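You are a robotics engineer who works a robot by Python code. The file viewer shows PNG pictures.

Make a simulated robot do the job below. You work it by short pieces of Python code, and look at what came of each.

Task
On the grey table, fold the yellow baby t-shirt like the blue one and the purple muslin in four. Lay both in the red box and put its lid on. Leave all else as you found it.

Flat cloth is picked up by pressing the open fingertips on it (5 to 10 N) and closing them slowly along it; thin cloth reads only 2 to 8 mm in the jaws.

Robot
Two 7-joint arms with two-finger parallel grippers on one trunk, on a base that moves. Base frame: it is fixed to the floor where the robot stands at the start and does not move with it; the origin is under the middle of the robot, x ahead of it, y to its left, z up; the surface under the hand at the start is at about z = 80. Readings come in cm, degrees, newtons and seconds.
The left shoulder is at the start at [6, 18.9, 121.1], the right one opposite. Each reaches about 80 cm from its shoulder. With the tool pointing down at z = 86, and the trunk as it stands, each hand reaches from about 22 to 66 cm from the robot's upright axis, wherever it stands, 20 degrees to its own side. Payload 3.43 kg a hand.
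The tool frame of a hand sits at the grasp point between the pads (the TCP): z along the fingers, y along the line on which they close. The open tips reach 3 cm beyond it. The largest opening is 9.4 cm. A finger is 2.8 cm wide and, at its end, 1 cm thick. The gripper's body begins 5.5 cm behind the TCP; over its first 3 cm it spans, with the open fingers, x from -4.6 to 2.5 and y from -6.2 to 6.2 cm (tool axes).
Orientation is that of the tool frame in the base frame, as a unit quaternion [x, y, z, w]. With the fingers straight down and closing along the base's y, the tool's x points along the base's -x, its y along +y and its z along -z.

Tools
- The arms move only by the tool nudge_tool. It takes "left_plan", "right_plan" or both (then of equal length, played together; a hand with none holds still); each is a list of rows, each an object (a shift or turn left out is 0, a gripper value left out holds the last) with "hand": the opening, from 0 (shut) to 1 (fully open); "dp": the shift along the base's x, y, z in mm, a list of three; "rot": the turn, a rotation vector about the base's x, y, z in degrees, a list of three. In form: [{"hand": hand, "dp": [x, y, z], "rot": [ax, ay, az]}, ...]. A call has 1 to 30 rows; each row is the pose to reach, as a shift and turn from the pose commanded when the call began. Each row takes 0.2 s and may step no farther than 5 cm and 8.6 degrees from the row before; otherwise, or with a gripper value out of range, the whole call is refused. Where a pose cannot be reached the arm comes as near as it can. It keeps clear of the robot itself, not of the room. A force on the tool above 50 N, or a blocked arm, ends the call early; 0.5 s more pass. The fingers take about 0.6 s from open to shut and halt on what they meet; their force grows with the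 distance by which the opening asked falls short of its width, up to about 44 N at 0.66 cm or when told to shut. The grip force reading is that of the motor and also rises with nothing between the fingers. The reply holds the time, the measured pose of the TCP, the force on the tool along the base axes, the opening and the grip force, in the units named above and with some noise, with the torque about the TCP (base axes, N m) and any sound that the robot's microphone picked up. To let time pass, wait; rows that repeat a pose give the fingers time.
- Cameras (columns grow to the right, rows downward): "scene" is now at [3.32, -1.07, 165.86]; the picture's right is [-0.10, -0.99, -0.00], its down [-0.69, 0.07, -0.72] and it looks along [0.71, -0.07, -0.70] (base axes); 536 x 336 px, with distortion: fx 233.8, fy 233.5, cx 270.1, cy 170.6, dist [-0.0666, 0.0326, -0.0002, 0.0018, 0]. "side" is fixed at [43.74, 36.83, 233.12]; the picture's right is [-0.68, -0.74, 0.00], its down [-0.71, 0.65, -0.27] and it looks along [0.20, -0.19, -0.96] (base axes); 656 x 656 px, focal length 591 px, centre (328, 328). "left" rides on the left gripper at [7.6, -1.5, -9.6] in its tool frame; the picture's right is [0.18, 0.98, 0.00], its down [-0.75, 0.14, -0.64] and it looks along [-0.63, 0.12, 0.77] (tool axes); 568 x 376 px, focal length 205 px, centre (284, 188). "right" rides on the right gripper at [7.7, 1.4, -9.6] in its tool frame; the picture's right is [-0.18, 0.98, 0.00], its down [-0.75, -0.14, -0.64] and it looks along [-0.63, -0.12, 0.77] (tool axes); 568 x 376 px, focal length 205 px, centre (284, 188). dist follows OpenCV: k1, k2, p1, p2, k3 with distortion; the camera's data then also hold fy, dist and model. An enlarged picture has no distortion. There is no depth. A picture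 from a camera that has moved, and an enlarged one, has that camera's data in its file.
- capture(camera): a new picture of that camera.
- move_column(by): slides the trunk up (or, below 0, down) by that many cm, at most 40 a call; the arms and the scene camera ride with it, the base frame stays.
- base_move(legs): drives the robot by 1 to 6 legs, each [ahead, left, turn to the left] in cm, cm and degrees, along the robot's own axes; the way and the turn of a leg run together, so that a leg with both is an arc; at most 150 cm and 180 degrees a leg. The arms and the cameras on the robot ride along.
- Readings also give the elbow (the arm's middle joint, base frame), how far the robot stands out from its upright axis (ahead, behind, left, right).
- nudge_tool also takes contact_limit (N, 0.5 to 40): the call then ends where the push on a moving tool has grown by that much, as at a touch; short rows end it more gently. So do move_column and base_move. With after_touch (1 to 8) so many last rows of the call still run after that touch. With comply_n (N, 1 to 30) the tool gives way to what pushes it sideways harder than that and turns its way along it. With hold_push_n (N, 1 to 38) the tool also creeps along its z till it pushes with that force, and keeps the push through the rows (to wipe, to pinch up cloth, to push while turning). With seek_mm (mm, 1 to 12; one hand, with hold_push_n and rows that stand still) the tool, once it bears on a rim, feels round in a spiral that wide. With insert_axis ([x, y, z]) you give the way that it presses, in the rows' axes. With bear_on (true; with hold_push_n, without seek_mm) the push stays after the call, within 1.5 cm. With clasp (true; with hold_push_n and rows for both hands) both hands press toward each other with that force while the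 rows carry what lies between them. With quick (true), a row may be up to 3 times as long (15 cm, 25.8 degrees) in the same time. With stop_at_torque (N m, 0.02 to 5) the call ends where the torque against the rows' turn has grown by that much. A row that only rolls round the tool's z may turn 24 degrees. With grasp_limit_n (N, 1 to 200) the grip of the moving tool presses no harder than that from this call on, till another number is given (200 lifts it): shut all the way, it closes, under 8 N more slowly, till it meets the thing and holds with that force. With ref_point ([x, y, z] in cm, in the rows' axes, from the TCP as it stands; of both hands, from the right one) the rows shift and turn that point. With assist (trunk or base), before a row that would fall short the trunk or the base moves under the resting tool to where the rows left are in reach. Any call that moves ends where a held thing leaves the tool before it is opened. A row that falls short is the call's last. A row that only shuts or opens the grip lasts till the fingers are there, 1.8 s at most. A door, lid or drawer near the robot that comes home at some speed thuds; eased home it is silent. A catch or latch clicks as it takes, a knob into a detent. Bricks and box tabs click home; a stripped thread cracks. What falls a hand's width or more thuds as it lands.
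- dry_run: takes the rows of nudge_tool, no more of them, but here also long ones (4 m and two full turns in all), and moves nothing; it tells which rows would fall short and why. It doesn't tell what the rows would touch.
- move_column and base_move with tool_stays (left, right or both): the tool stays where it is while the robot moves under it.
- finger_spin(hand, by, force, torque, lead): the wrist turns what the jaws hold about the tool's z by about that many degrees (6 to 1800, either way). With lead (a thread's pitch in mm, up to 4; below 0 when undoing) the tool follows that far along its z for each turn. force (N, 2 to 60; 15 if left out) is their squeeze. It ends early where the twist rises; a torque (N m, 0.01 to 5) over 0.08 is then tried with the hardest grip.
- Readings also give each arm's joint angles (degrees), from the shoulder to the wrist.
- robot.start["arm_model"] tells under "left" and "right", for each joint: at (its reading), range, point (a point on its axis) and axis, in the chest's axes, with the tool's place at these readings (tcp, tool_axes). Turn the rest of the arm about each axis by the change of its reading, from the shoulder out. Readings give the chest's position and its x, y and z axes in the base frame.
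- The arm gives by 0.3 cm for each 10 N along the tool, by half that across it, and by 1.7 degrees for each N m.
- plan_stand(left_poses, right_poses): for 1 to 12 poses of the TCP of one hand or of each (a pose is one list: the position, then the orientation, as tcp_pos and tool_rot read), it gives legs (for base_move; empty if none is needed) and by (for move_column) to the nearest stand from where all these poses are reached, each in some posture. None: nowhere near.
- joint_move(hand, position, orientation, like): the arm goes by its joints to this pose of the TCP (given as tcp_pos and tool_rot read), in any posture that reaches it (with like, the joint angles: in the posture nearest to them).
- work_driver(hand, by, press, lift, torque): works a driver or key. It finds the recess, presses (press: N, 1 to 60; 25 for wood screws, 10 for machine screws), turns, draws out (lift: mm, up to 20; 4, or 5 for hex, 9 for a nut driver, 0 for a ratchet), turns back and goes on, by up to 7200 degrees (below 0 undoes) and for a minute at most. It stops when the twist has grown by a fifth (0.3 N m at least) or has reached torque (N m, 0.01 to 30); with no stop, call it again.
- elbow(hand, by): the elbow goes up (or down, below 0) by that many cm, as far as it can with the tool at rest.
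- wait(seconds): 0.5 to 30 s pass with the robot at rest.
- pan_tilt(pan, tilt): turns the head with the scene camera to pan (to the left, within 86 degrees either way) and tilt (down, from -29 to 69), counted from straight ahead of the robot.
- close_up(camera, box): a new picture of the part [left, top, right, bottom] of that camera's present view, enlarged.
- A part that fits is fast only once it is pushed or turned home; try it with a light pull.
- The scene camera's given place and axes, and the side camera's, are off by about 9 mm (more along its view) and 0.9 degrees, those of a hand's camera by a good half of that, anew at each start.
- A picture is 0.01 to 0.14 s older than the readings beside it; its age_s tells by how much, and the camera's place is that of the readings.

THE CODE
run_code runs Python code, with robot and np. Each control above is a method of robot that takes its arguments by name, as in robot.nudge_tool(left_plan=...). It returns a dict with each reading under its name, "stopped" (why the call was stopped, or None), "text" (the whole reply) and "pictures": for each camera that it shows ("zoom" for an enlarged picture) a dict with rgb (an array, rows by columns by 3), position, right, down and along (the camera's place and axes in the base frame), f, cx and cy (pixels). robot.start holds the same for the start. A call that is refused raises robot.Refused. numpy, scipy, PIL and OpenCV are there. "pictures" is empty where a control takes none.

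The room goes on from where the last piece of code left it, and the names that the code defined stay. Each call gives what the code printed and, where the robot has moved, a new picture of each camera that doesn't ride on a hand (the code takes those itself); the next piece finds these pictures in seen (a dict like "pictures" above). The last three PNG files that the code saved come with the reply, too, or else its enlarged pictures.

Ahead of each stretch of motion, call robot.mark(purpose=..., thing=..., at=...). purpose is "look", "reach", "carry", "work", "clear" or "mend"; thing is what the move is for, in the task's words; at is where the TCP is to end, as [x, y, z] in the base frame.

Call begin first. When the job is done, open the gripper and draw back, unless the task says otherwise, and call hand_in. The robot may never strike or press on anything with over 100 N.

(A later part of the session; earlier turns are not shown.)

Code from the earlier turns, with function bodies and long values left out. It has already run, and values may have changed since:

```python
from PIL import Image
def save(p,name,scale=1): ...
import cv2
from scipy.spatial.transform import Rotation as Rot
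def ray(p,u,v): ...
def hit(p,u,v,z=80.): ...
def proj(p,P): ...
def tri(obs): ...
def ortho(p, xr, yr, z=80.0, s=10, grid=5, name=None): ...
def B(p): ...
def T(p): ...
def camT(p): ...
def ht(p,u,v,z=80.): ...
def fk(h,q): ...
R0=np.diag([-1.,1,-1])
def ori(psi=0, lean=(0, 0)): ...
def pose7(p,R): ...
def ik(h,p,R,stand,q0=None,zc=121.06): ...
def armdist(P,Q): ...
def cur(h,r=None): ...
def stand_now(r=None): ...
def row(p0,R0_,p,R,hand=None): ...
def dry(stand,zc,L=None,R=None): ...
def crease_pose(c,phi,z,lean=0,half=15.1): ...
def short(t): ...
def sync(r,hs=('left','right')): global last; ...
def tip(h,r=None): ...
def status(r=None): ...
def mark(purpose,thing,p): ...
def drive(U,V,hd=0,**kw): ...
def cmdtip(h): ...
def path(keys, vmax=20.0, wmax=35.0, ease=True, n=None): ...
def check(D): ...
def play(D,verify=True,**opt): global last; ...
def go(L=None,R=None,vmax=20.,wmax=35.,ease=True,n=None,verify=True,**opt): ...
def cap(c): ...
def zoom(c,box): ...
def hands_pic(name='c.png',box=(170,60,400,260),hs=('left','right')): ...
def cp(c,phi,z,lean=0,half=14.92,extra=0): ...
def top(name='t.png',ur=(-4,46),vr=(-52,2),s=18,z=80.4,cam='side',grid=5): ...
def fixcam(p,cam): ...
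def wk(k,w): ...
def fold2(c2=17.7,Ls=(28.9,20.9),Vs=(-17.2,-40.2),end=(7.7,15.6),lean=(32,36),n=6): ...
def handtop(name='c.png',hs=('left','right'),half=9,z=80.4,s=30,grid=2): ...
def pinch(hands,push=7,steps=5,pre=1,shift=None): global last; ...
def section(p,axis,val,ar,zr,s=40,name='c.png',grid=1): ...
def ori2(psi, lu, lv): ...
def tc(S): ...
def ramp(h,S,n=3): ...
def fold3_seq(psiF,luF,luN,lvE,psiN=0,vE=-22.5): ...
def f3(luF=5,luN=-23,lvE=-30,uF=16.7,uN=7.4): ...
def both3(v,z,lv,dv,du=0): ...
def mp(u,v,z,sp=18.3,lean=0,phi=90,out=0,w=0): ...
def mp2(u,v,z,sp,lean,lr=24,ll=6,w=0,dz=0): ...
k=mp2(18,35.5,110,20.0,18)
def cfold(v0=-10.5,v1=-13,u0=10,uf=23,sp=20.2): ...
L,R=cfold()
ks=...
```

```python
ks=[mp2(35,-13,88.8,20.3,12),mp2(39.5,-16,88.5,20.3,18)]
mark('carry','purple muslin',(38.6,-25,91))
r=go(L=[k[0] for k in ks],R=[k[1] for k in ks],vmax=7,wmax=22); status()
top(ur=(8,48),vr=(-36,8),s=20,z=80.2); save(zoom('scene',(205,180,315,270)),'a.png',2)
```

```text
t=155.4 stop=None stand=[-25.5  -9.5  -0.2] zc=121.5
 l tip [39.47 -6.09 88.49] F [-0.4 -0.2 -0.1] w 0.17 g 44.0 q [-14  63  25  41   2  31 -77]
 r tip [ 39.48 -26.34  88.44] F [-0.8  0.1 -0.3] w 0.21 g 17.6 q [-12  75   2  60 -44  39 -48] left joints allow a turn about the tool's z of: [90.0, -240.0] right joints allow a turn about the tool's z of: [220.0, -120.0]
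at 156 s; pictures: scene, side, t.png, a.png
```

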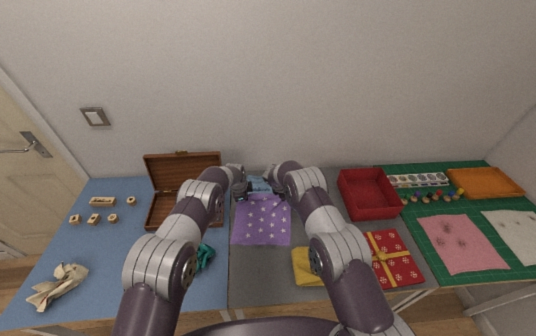

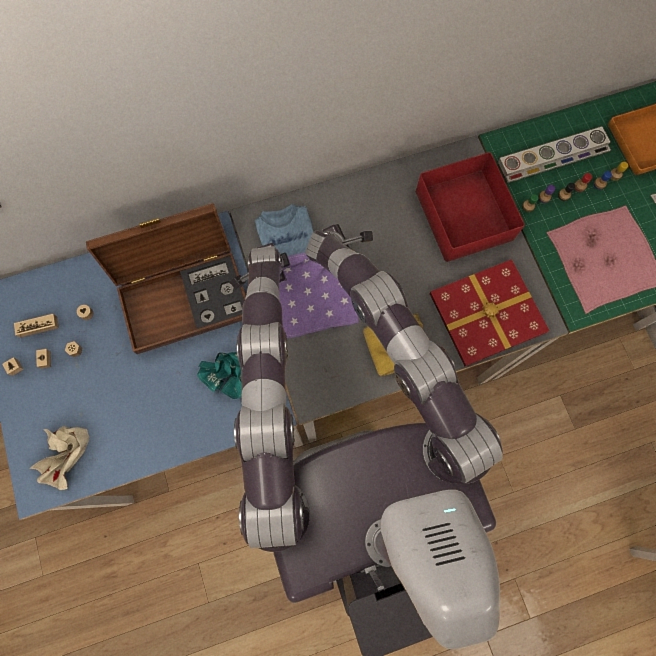

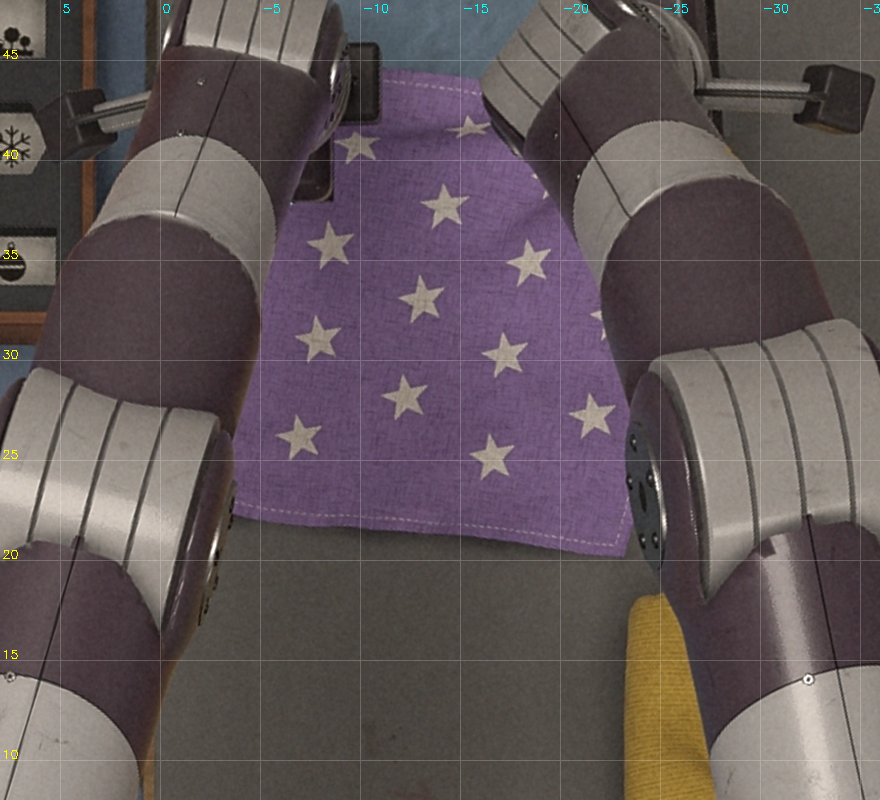

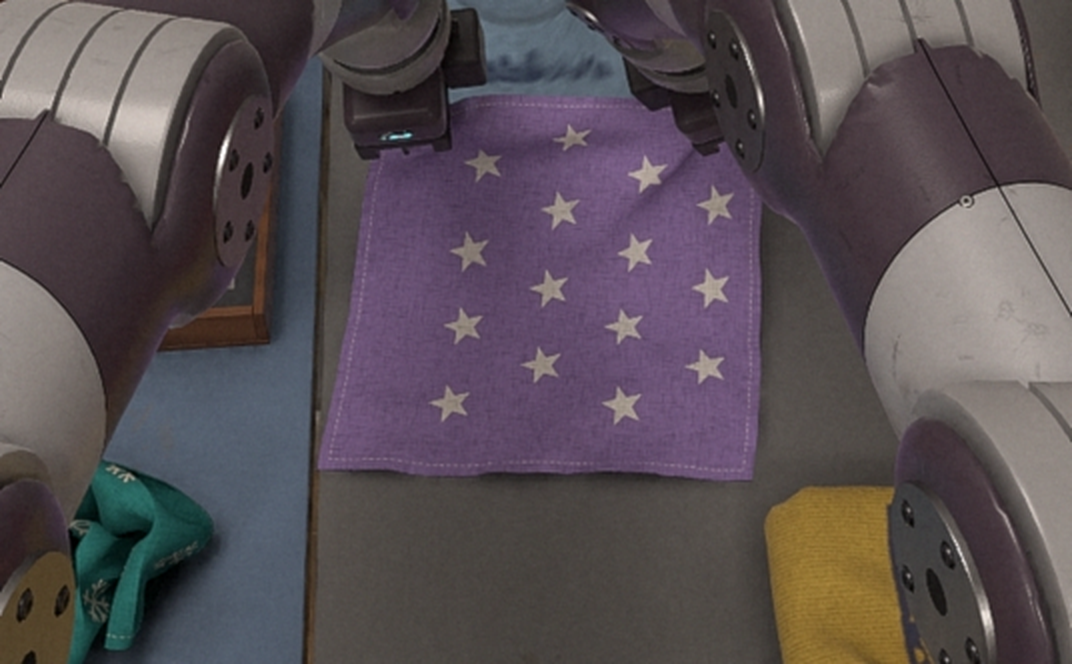

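```python
sp_=camT(zoom('scene',(205,180,315,270)))
src=np.array([hit(sp_,u/2,v/2,80.2)[:2] for u,v in[(752,480),(449,404),(621,405),(705,367),(540,365),(463,325),(623,327)]])
dst=np.array([(48-v/20,8-u/20) for u,v in[(625,556),(299,437),(492,457),(592,417),(404,397),(319,338),(505,355)]])
M,_=cv2.estimateAffinePartial2D(src,dst,method=cv2.LMEDS); print(M,(src@M[:,:2].T+M[:,2]-dst).round(2).tolist())
f=lambda u,v,z=80.2: hit(sp_,u/2,v/2,z)[:2]@M[:,:2].T+M[:,2]
print('left corner',f(318,468),'left edge',f(345,350),'right edge',f(760,380))
a=ortho(camT(cap('left')),(15,45),(-30,6),z=80.2,s=15); b=ortho(camT(cap('right')),(15,45),(-30,6),z=80.2,s=15); Image.fromarray(np.hstack([a,b])).save('c.png')
```

```text
[[ 0.98808748 -0.01868172 -1.92225838]
 [ 0.01868172  0.98808748 -1.08225408]] [[-0.09, -0.0], [-0.04, -0.07], [0.06, -0.01], [0.05, 0.01], [-0.01, -0.03], [0.06, 0.03], [-0.03, 0.07]]
left corner [22.84534276  0.14285646] left edge [30.08075251 -1.13074315] right edge [ 26.10171916 -24.58863064]
at 156 s; pictures: c.png
```

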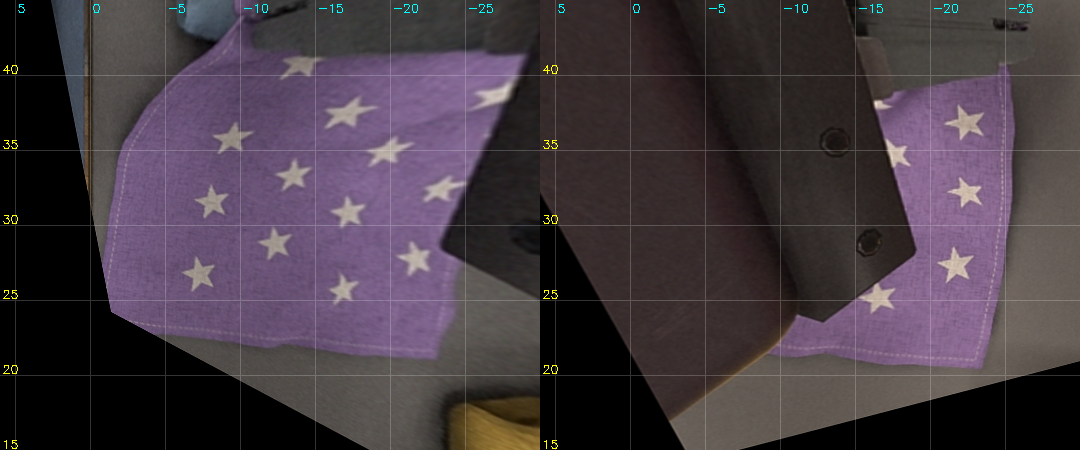

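```python
def ori3(psi,lu,lv,rot=0):
    return Rot.from_euler('z',rot,degrees=True).as_matrix()@Rot.from_euler('y',lu,degrees=True).as_matrix()@Rot.from_euler('x',-lv,degrees=True).as_matrix()@Rot.from_euler('z',psi,degrees=True).as_matrix()@R0
eu=np.array([.994,-.113,0]); Lf=np.array([26.0,-1.95,0]); Rf=np.array([22.1,-22.05,0])
def ms(d,zl,zr,ln,w=0): return (Lf+d*eu+[0,0,zl],ori3(-90,-ln,5,-6.5),w),(Rf+d*eu+[0,0,zr],ori3(90,-ln,22,-6.5),w)
ks=[((( 35.5,-3.6,88.4),ori3(-90,-19,5,-4),0),((33.5,-23.8,89.2),ori3(90,-19,22,-4),0)),ms(5.5,86.2,87.0,24),ms(2.3,83.5,84.0,31),ms(0,81.3,81.7,36)]
mark('work','purple muslin',(20.6,-21,84))
r=go(L=[k[0] for k in ks],R=[k[1] for k in ks],vmax=8,wmax=22); status()
top(ur=(8,48),vr=(-36,8),s=20,z=80.3); save(zoom('scene',(205,190,315,280)),'a.png',2); hands_pic(box=(150,50,430,235))
```

```text
Traceback (most recent call last):
  File "code64", line 8, in <module>
    r=go(L=[k[0] for k in ks],R=[k[1] for k in ks],vmax=8,wmax=22); status()
  File "code12", line 84, in go
    return play(path(keys,vmax,wmax,ease,n),verify,**opt)
  File "code12", line 70, in play
    if 'every row is in reach' not in t: raise RuntimeError(t)
                                         ^^^^^^^^^^^^^^^^^^^^^
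RuntimeError: left hand would fall short: row 13, 14, 15 (row 13: joint 3 at its end (1 is at the shoulder); short by 1.3 cm and 2.0 degrees; another posture of the arm reaches the last pose; with assist the robot looks for a place from which the rows are in reach)
at 156 s; pictures: scene, side
```

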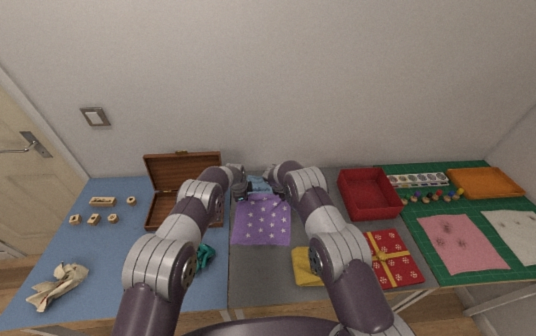

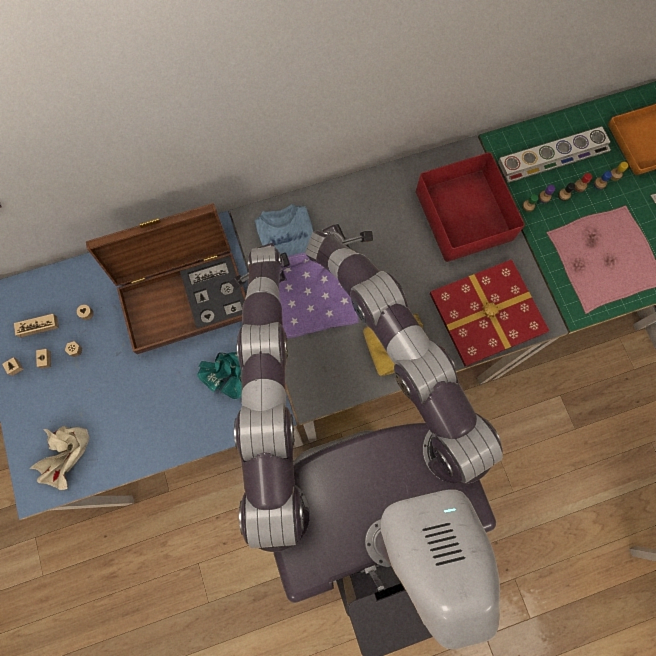

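```python
def ms(d,zl,zr,ln,ll,w=0): return (Lf+d*eu+[0,0,zl],ori3(-90,-ln,ll,-6.5),w),(Rf+d*eu+[0,0,zr],ori3(90,-ln,22,-6.5),w)
for ll in(-3,-7,0,12):
    ks=[((( 35.5,-3.6,88.4),ori3(-90,-19,(5+ll)/2,-4),0),((33.5,-23.8,89.2),ori3(90,-19,22,-4),0)),ms(5.5,86.2,87.0,24,ll),ms(2.3,83.5,84.0,31,ll),ms(0,81.4,81.7,36,ll)]
    k2=ks+[ms(-4,82,82.3,36,ll),ms(-5,89,89,20,ll)]
    t=check(path({'left':[k[0] for k in k2],'right':[k[1] for k in k2]},8,22)); print(ll,short(t))
    if 'every row' in t:
        LL=ll
        r=go(L=[k[0] for k in ks],R=[k[1] for k in ks],vmax=8,wmax=22); status()
        top(ur=(8,48),vr=(-36,8),s=20,z=80.3); save(zoom('scene',(205,190,315,280)),'a.png',2); hands_pic(box=(150,50,430,235)); break
```

```text
-3 every row is in reach
t=159.0 stop=None stand=[-25.5  -9.5  -0.2] zc=121.6
 l tip [25.96 -2.08 81.38] F [-0.2 -0.4  0. ] w 0.17 g 44.1 q [ -19   30   96   28 -129   14   50]
 r tip [ 22.06 -22.2   81.65] F [-0.5  0.2 -1. ] w 0.21 g 17.4 q [ -29   54   42   79 -105   40   56] left joints allow a turn about the tool's z of: [250.0, -120.0] right joints allow a turn about the tool's z of: [150.0, -230.0]
at 159 s; pictures: scene, side, t.png, a.png, c.png
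```

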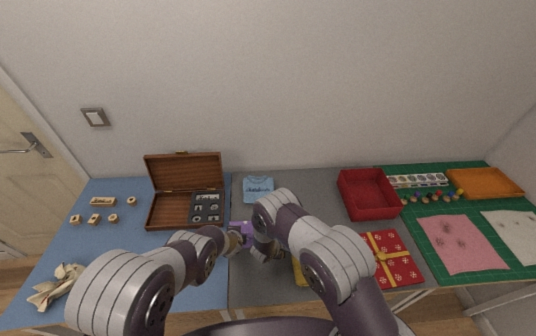

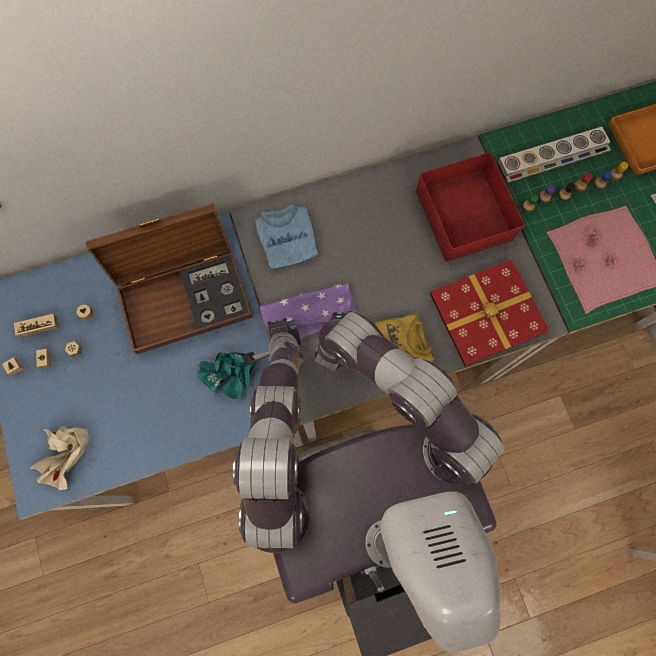

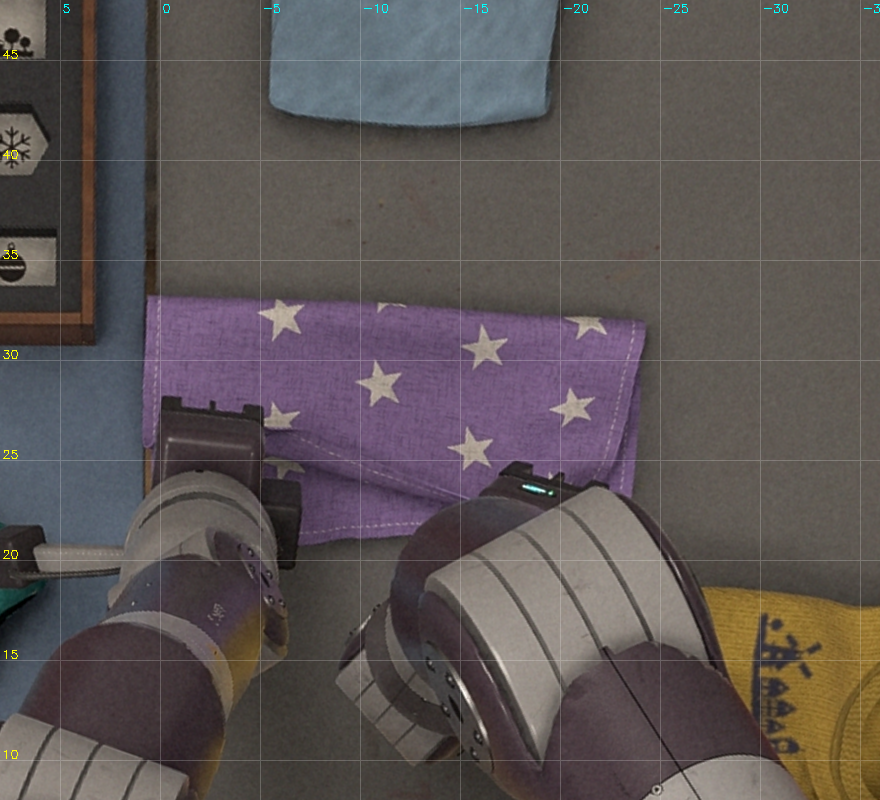

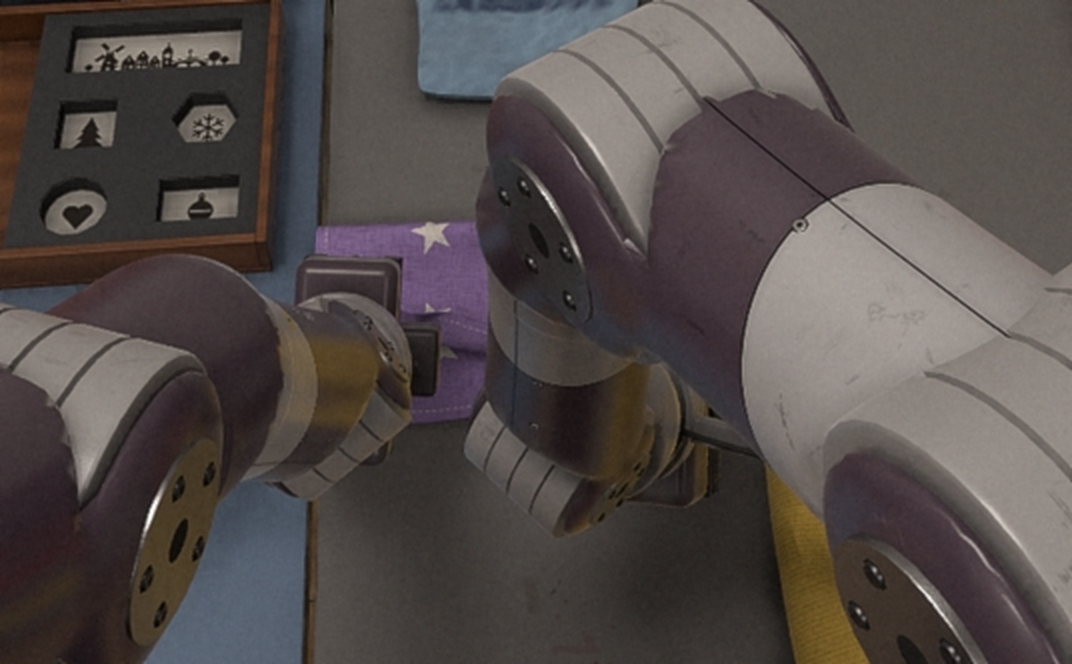

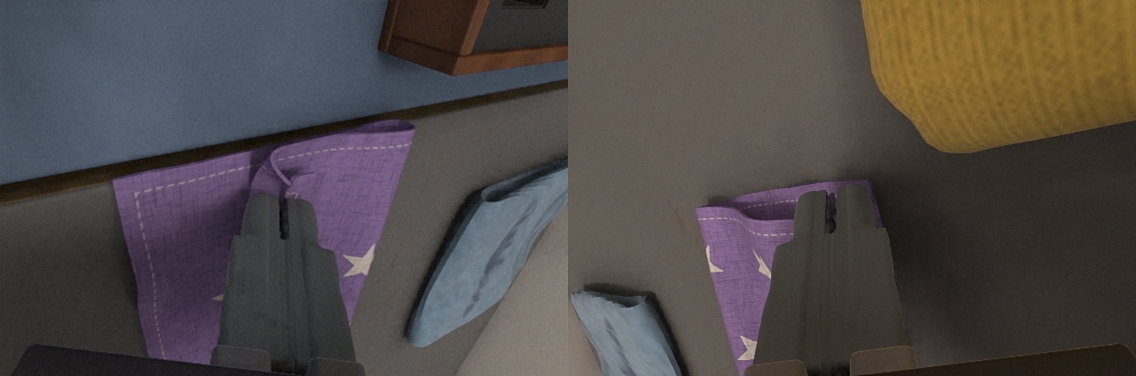

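```python
pl=camT(zoom('left',(150,50,430,235))); pr=camT(zoom('right',(150,50,430,235)))
a=ortho(pl,(16,36),(-12,6),z=80.25,s=28,grid=2); b=ortho(pr,(16,36),(-30,-12),z=80.25,s=28,grid=2); Image.fromarray(np.hstack([a,b])).save('c.png')
save(zoom('left',(245,100,345,170)),'a.png',1.5)
print(hit(pl,113,180,80.25),hit(pr,873-568,180,80.25))
```

```text
[2.10551012e+01 5.71722696e-02 8.02500000e+01] [ 21.43863089 -23.26035355  80.25      ]
at 159 s; pictures: c.png, a.png
```

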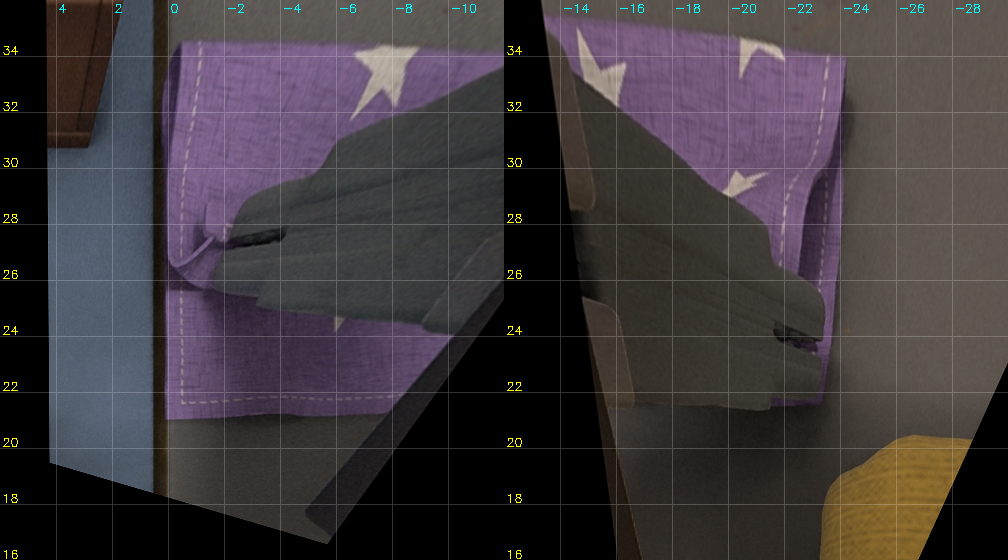

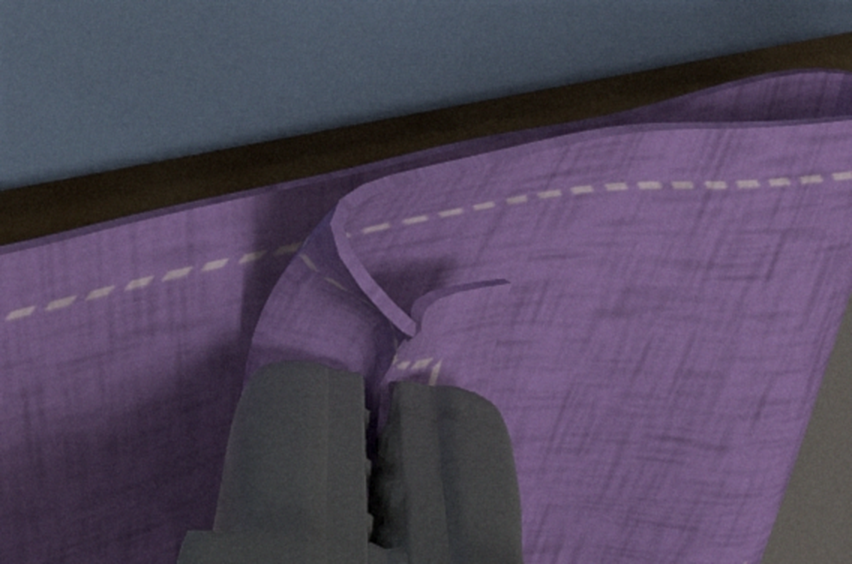

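```python
RL=ori3(-90,-37,-3,-2); RR_=ori3(90,-36,20,-2)
mark('work','purple muslin',(21.7,-21.8,84))
r=go(L=[((24.4,-2.5,81.4),RL,0)],R=[((23.2,-22.9,81.6),RR_,0)],n=4); status()
mark('clear','purple muslin',(15,-22,94))
r=go(L=[((24.0,-2.5,81.8),RL,1.8)],R=[((22.9,-22.9,82.0),RR_,1.8)],n=3,ease=False,verify=False)
r=go(L=[((21.3,-2.5,81.9),RL,1.8),((19.5,-2.4,83.5),ori3(-90,-33,-3,-2),1.8),((16,1,92),ori3(-90,-14,-3),2.5)],
     R=[((20.9,-22.6,82.6),RR_,1.8),((19.2,-21.7,85),ori3(90,-32,17,-2),1.8),((16,-23,92),ori3(90,-14,6),2.5)],vmax=8,wmax=22); status()
top(ur=(8,48),vr=(-36,8),s=20,z=80.3); save(zoom('scene',(205,190,315,280)),'a.png',2); hands_pic(box=(100,0,480,250))
```

```text
t=160.7 stop=None stand=[-25.5  -9.5  -0.2] zc=121.6
 l tip [24.39 -2.67 81.4 ] F [-0.2 -0.4  0. ] w 0.17 g 43.3 q [ -23   29   96   33 -124   19   54]
 r tip [ 23.11 -23.03  81.57] F [-0.6  0.1 -0.4] w 0.21 g 18.0 q [ -25   51   46   79 -117   38   59] left joints allow a turn about the tool's z of: [250.0, -120.0] right joints allow a turn about the tool's z of: [140.0, -240.0]
t=164.6 stop=None stand=[-25.5  -9.5  -0.2] zc=122.0
 l tip [16.04  0.85 92.  ] F [ 0.1 -0.2 -0.3] w 2.34 g 0.1 q [ -18   28   32  109 -104    7   32]
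 r tip [ 15.96 -23.21  91.98] F [-0.2 -0.2 -0.3] w 2.38 g 0.1 q [ -14   29   32  111 -108   10   32] left joints allow a turn about the tool's z of: [230.0, -220.0] right joints allow a turn about the tool's z of: [220.0, -220.0]
at 165 s; pictures: scene, side, t.png, a.png, c.png
```

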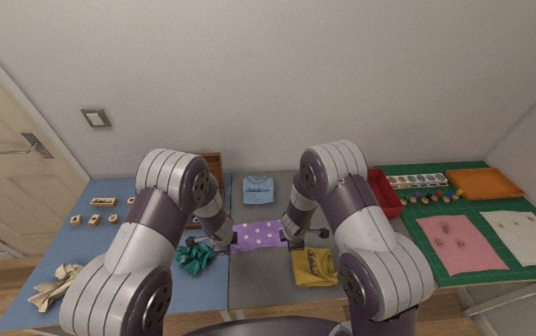

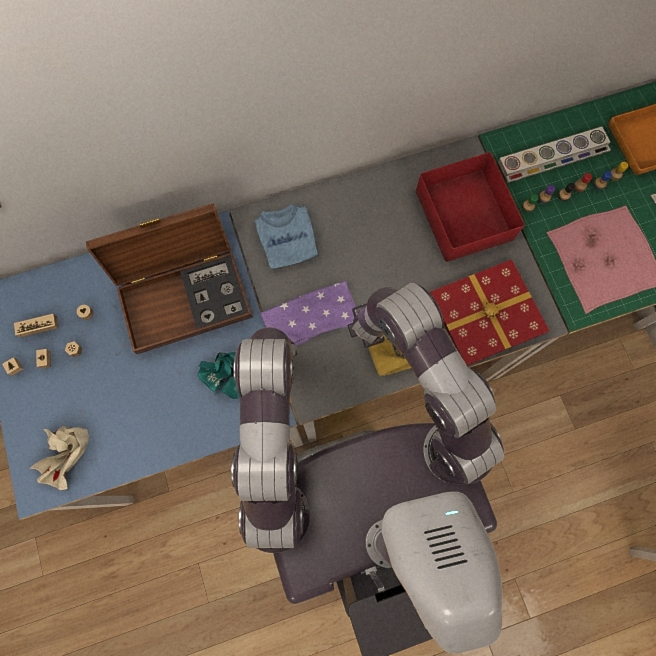

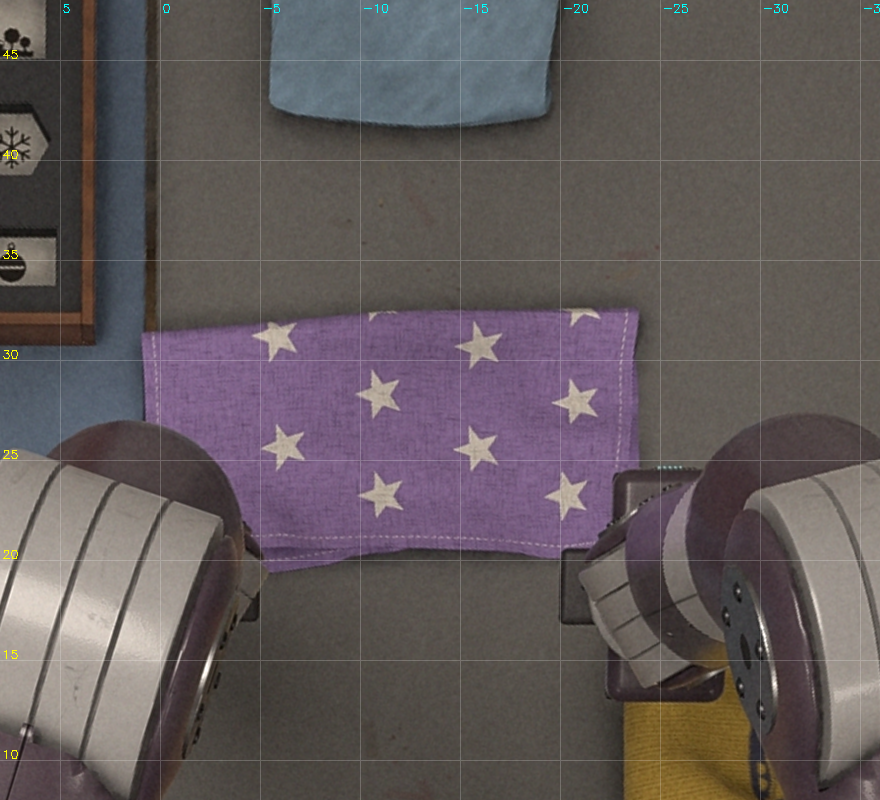

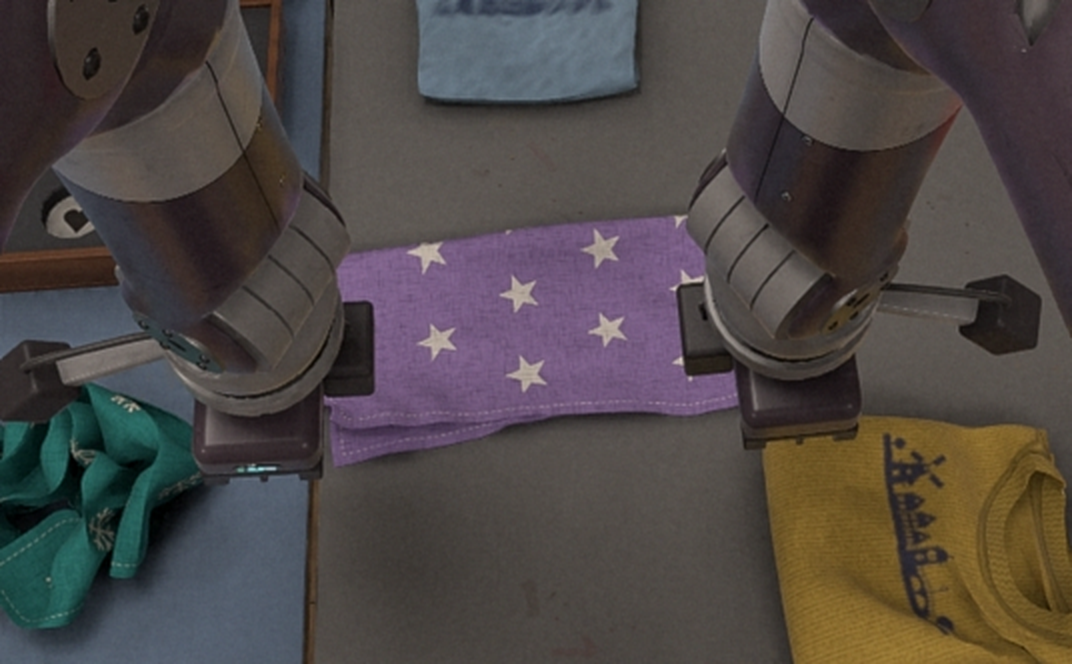

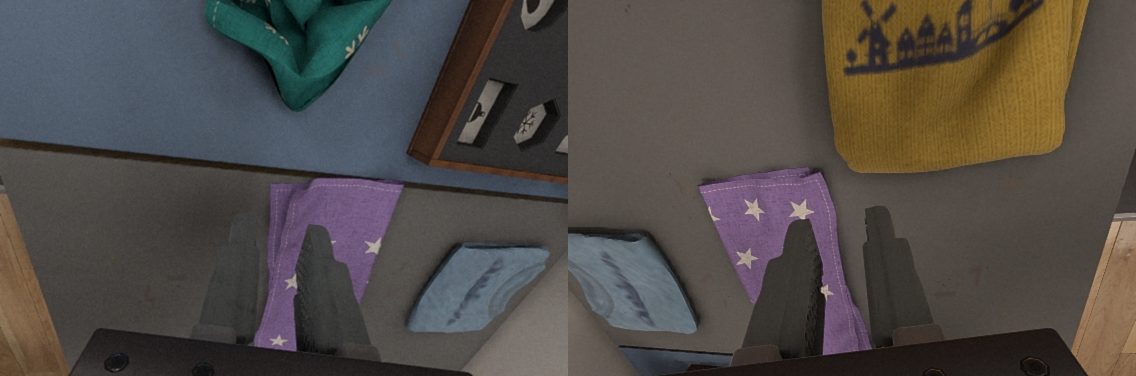

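```python
pl=camT(zoom('left',(230,90,410,240))); pr=camT(zoom('right',(160,90,340,240)))
a=ortho(pl,(15,35),(-12,6),z=80.3,s=28,grid=2); b=ortho(pr,(15,35),(-30,-12),z=80.3,s=28,grid=2); Image.fromarray(np.hstack([a,b])).save('c.png')
save(zoom('left',(265,105,345,185)),'a.png',1.8); save(zoom('scene',(232,238,262,258)),'b.png',1.6)
```

```text
at 165 s; pictures: c.png, a.png, b.png
```

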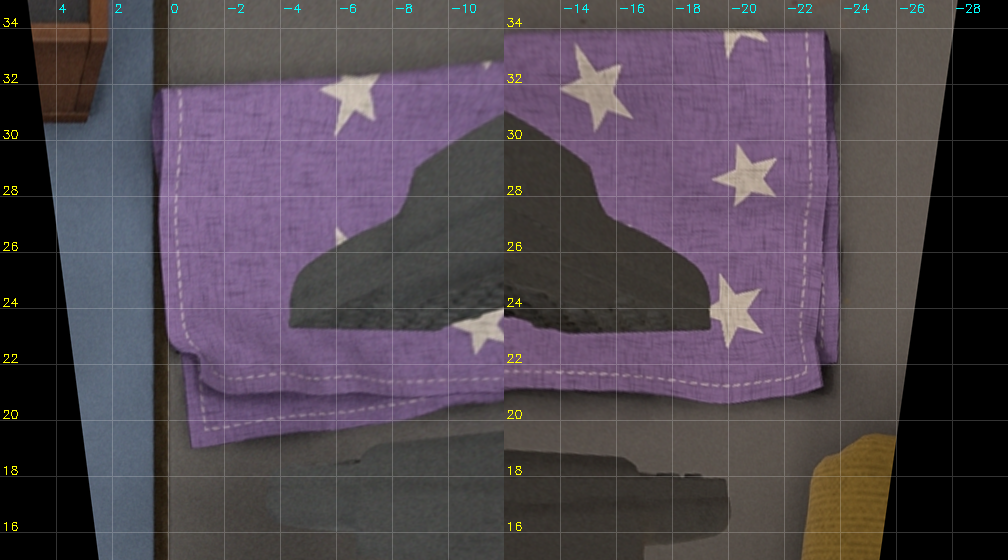

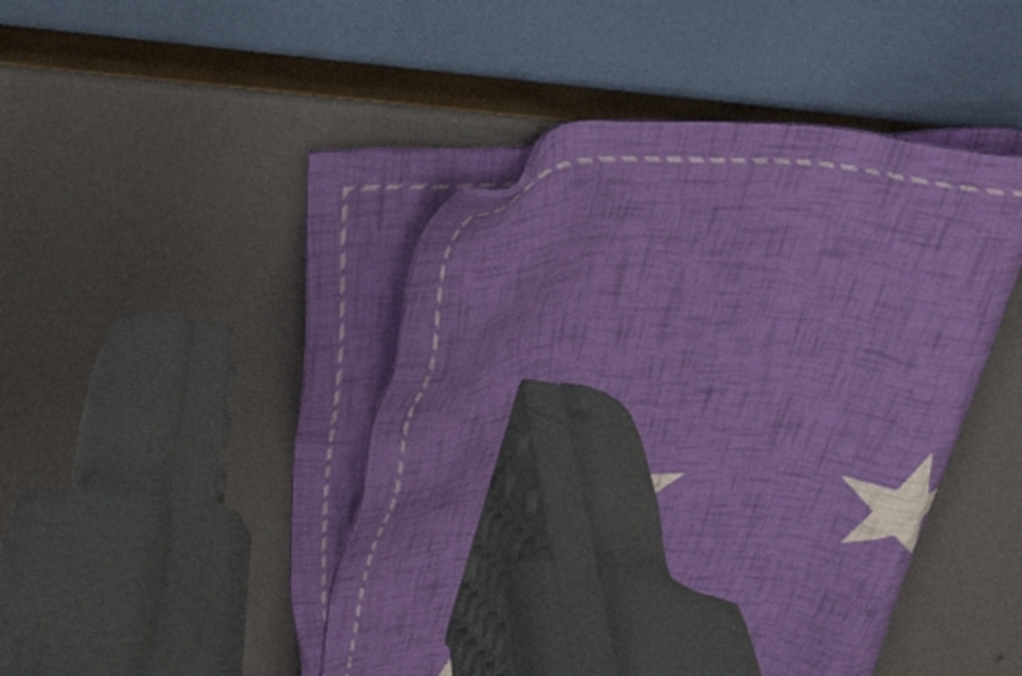

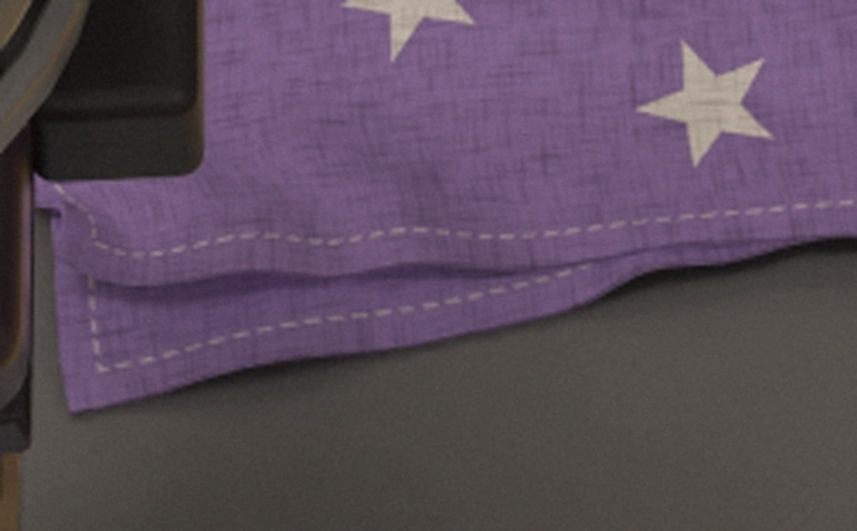

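```python
mark('reach','purple muslin',(26.4,-11.6,86))
r=go(L=[((14,8,96),ori3(-80,-8,-2),2.5),((13,14,98),ori3(-70,-4,0),2.5)],R=[((23,-16,88),ori3(35,-5,2),4.5),((26.4,-11.6,83),ori(3),5.0)],vmax=14,wmax=45); status()
handtop(half=14,s=24,z=80.3,hs=('right',)); 
```

```text
t=168.1 stop=None stand=[-25.5  -9.5  -0.2] zc=121.6
 l tip [13.07 13.82 98.03] F [-0.3 -0.1 -0.1] w 2.34 g 0.0 q [  8  39 -13 137   3  12 -80]
 r tip [ 26.32 -11.72  82.96] F [-0.2  0.  -0.1] w 4.79 g 0.0 q [-20  78 -10  80   0  32  16] left joints allow a turn about the tool's z of: [90.0, -250.0] right joints allow a turn about the tool's z of: [150.0, -190.0]
at 168 s; pictures: scene, side, c.png
```

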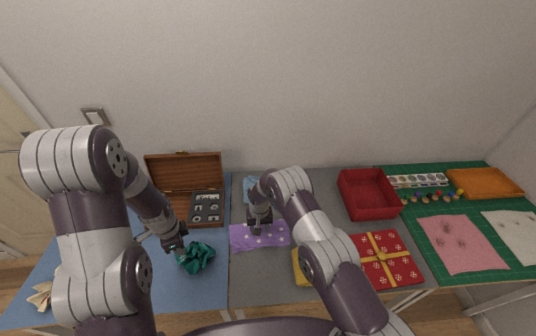

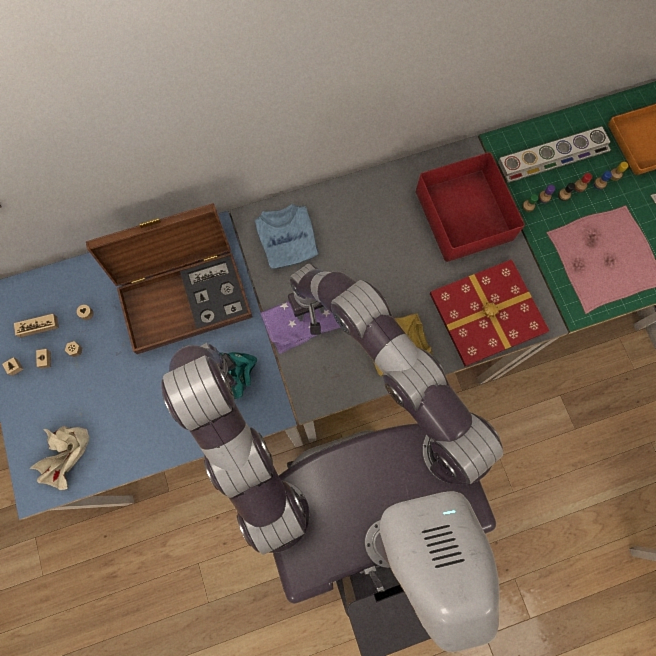

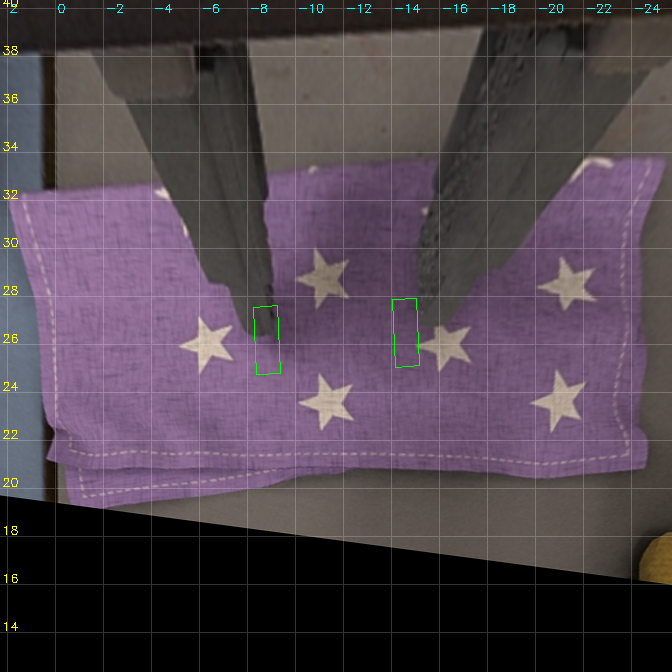

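```python
mark('reach','purple muslin',(26.6,-11.65,83.3))
r=go(R=[((26.6,-11.6,81.0),ori(2.5),5.0),((26.6,-11.6,79.7),ori(2.5),5.0)],vmax=3,ease=False,contact_limit=4,verify=False); status()
mark('work','purple muslin',(26.6,-11.65,83.3))
r=pinch(['right'],push=8,steps=8,pre=2); status()
save(zoom('right',(130,20,430,220)),'a.png',1.8); top(ur=(14,40),vr=(-30,6),s=24,z=80.3)
```

```text
t=170.0 stop=stopped in row 6 (right hand): the force on the tool changed by as much as was asked; the commanded pose now lies on the row's line, as far along as the tool got stand=[-25.5  -9.5  -0.2] zc=121.6
 l tip [13.08 13.83 98.02] F [-0.3 -0.1  0. ] w 2.34 g 0.1 q [  8  39 -13 137   3  12 -81]
 r tip [ 26.56 -11.76  80.46] F [-0.1 -0.1  1. ] w 4.79 g 0.1 q [-20  82  -9  76   0  31  17] right joints allow a turn about the tool's z of: [150.0, -190.0] stopped in row 6 (right hand): the force on the tool changed by as much as was asked; the commanded pose now lies on the row's line, as far along as the tool got
t=173.2 stop=None stand=[-25.5  -9.5  -0.2] zc=121.7
 l tip [12.98 13.79 98.05] F [-0.3 -0.   0. ] w 2.34 g 0.2 q [  8  40 -13 137   3  12 -80]
 r tip [ 26.62 -11.65  80.41] F [-1.  -0.2  9.9] w 0.73 g 37.7 q [-20  82  -9  75   0  32  17] right joints allow a turn about the tool's z of: [150.0, -190.0]
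at 173 s; pictures: scene, side, a.png, t.png
```

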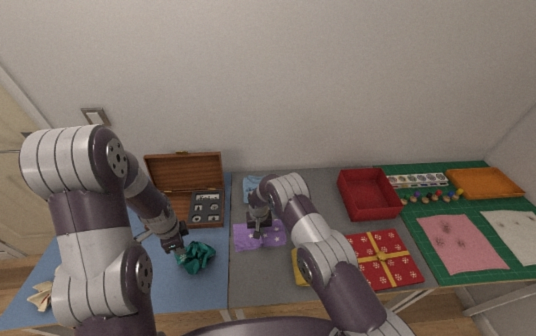

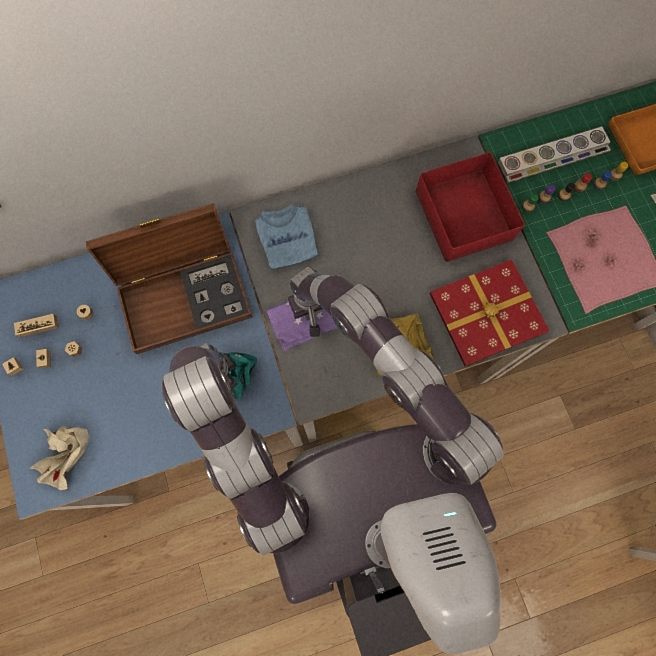

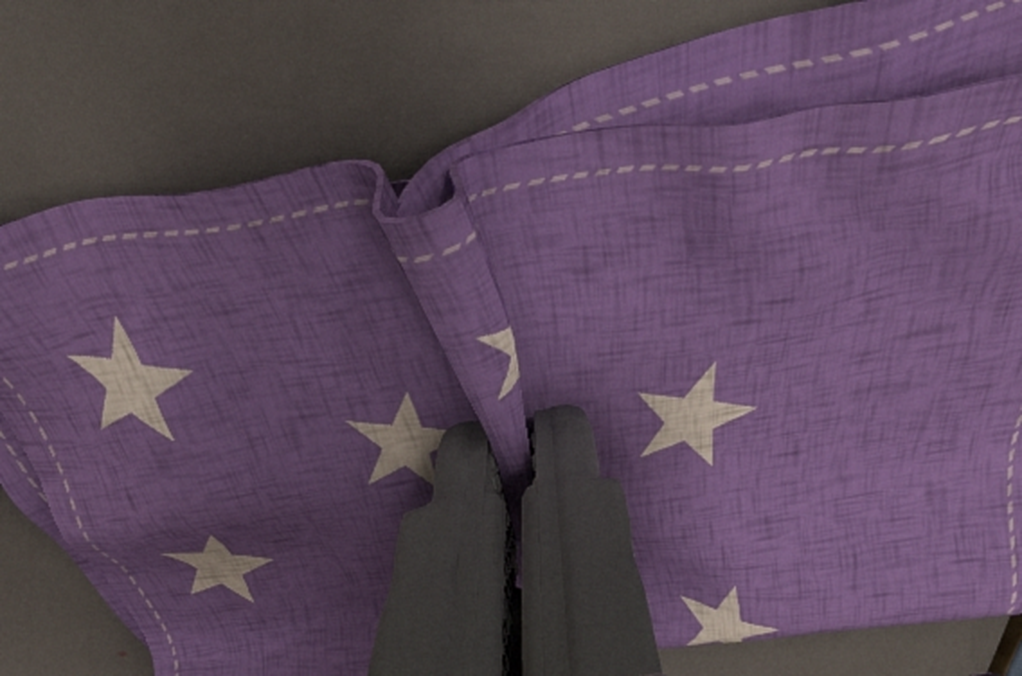

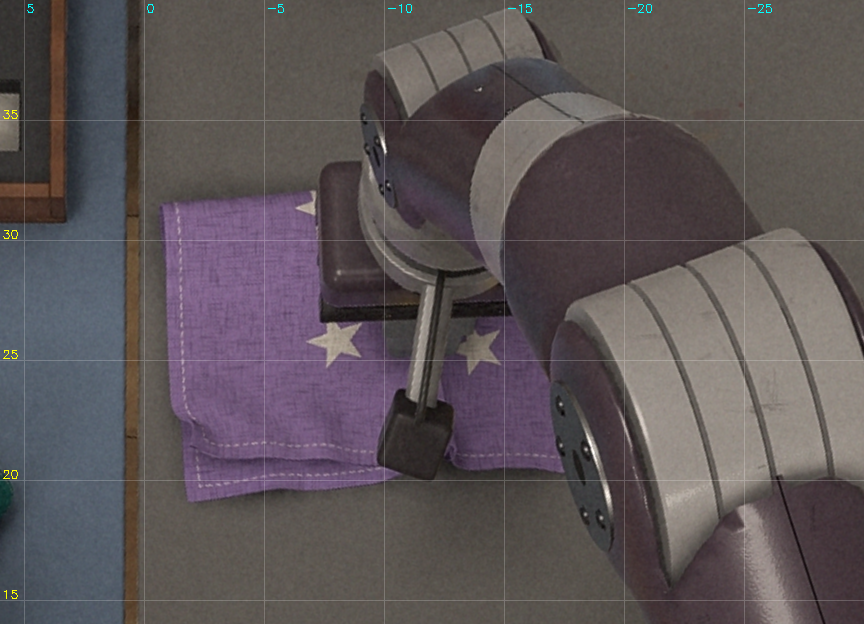

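```python
mark('work','purple muslin',(35,-12.5,95))
r=go(R=[((26.8,-11.7,86),ori3(2.5,-1,0),0),((28,-12,91.5),ori3(15,-4,0),0),((32,-12.3,92.3),ori3(55,-10,0),0),((36,-12.5,91.8),ori3(90,-16,0),0)],vmax=9,wmax=32); status()
save(cap('right'),'r.png',1.6); save(zoom('left',(150,0,450,220)),'l.png',1.6); save(zoom('scene',(220,170,310,250)),'a.png',1.8)
```

```text
t=178.0 stop=None stand=[-25.5  -9.5  -0.2] zc=121.7
 l tip [13.06 13.82 98.05] F [-0.  -0.2 -0.1] w 2.34 g 0.1 q [  8  39 -13 137   3  12 -81]
 r tip [ 35.95 -12.56  91.48] F [-0.5  0.1 -0.5] w 0.32 g 19.6 q [-18  70  -9  76 -10  27 -64] right joints allow a turn about the tool's z of: [230.0, -100.0]
at 179 s; pictures: scene, side, r.png, l.png, a.png
```

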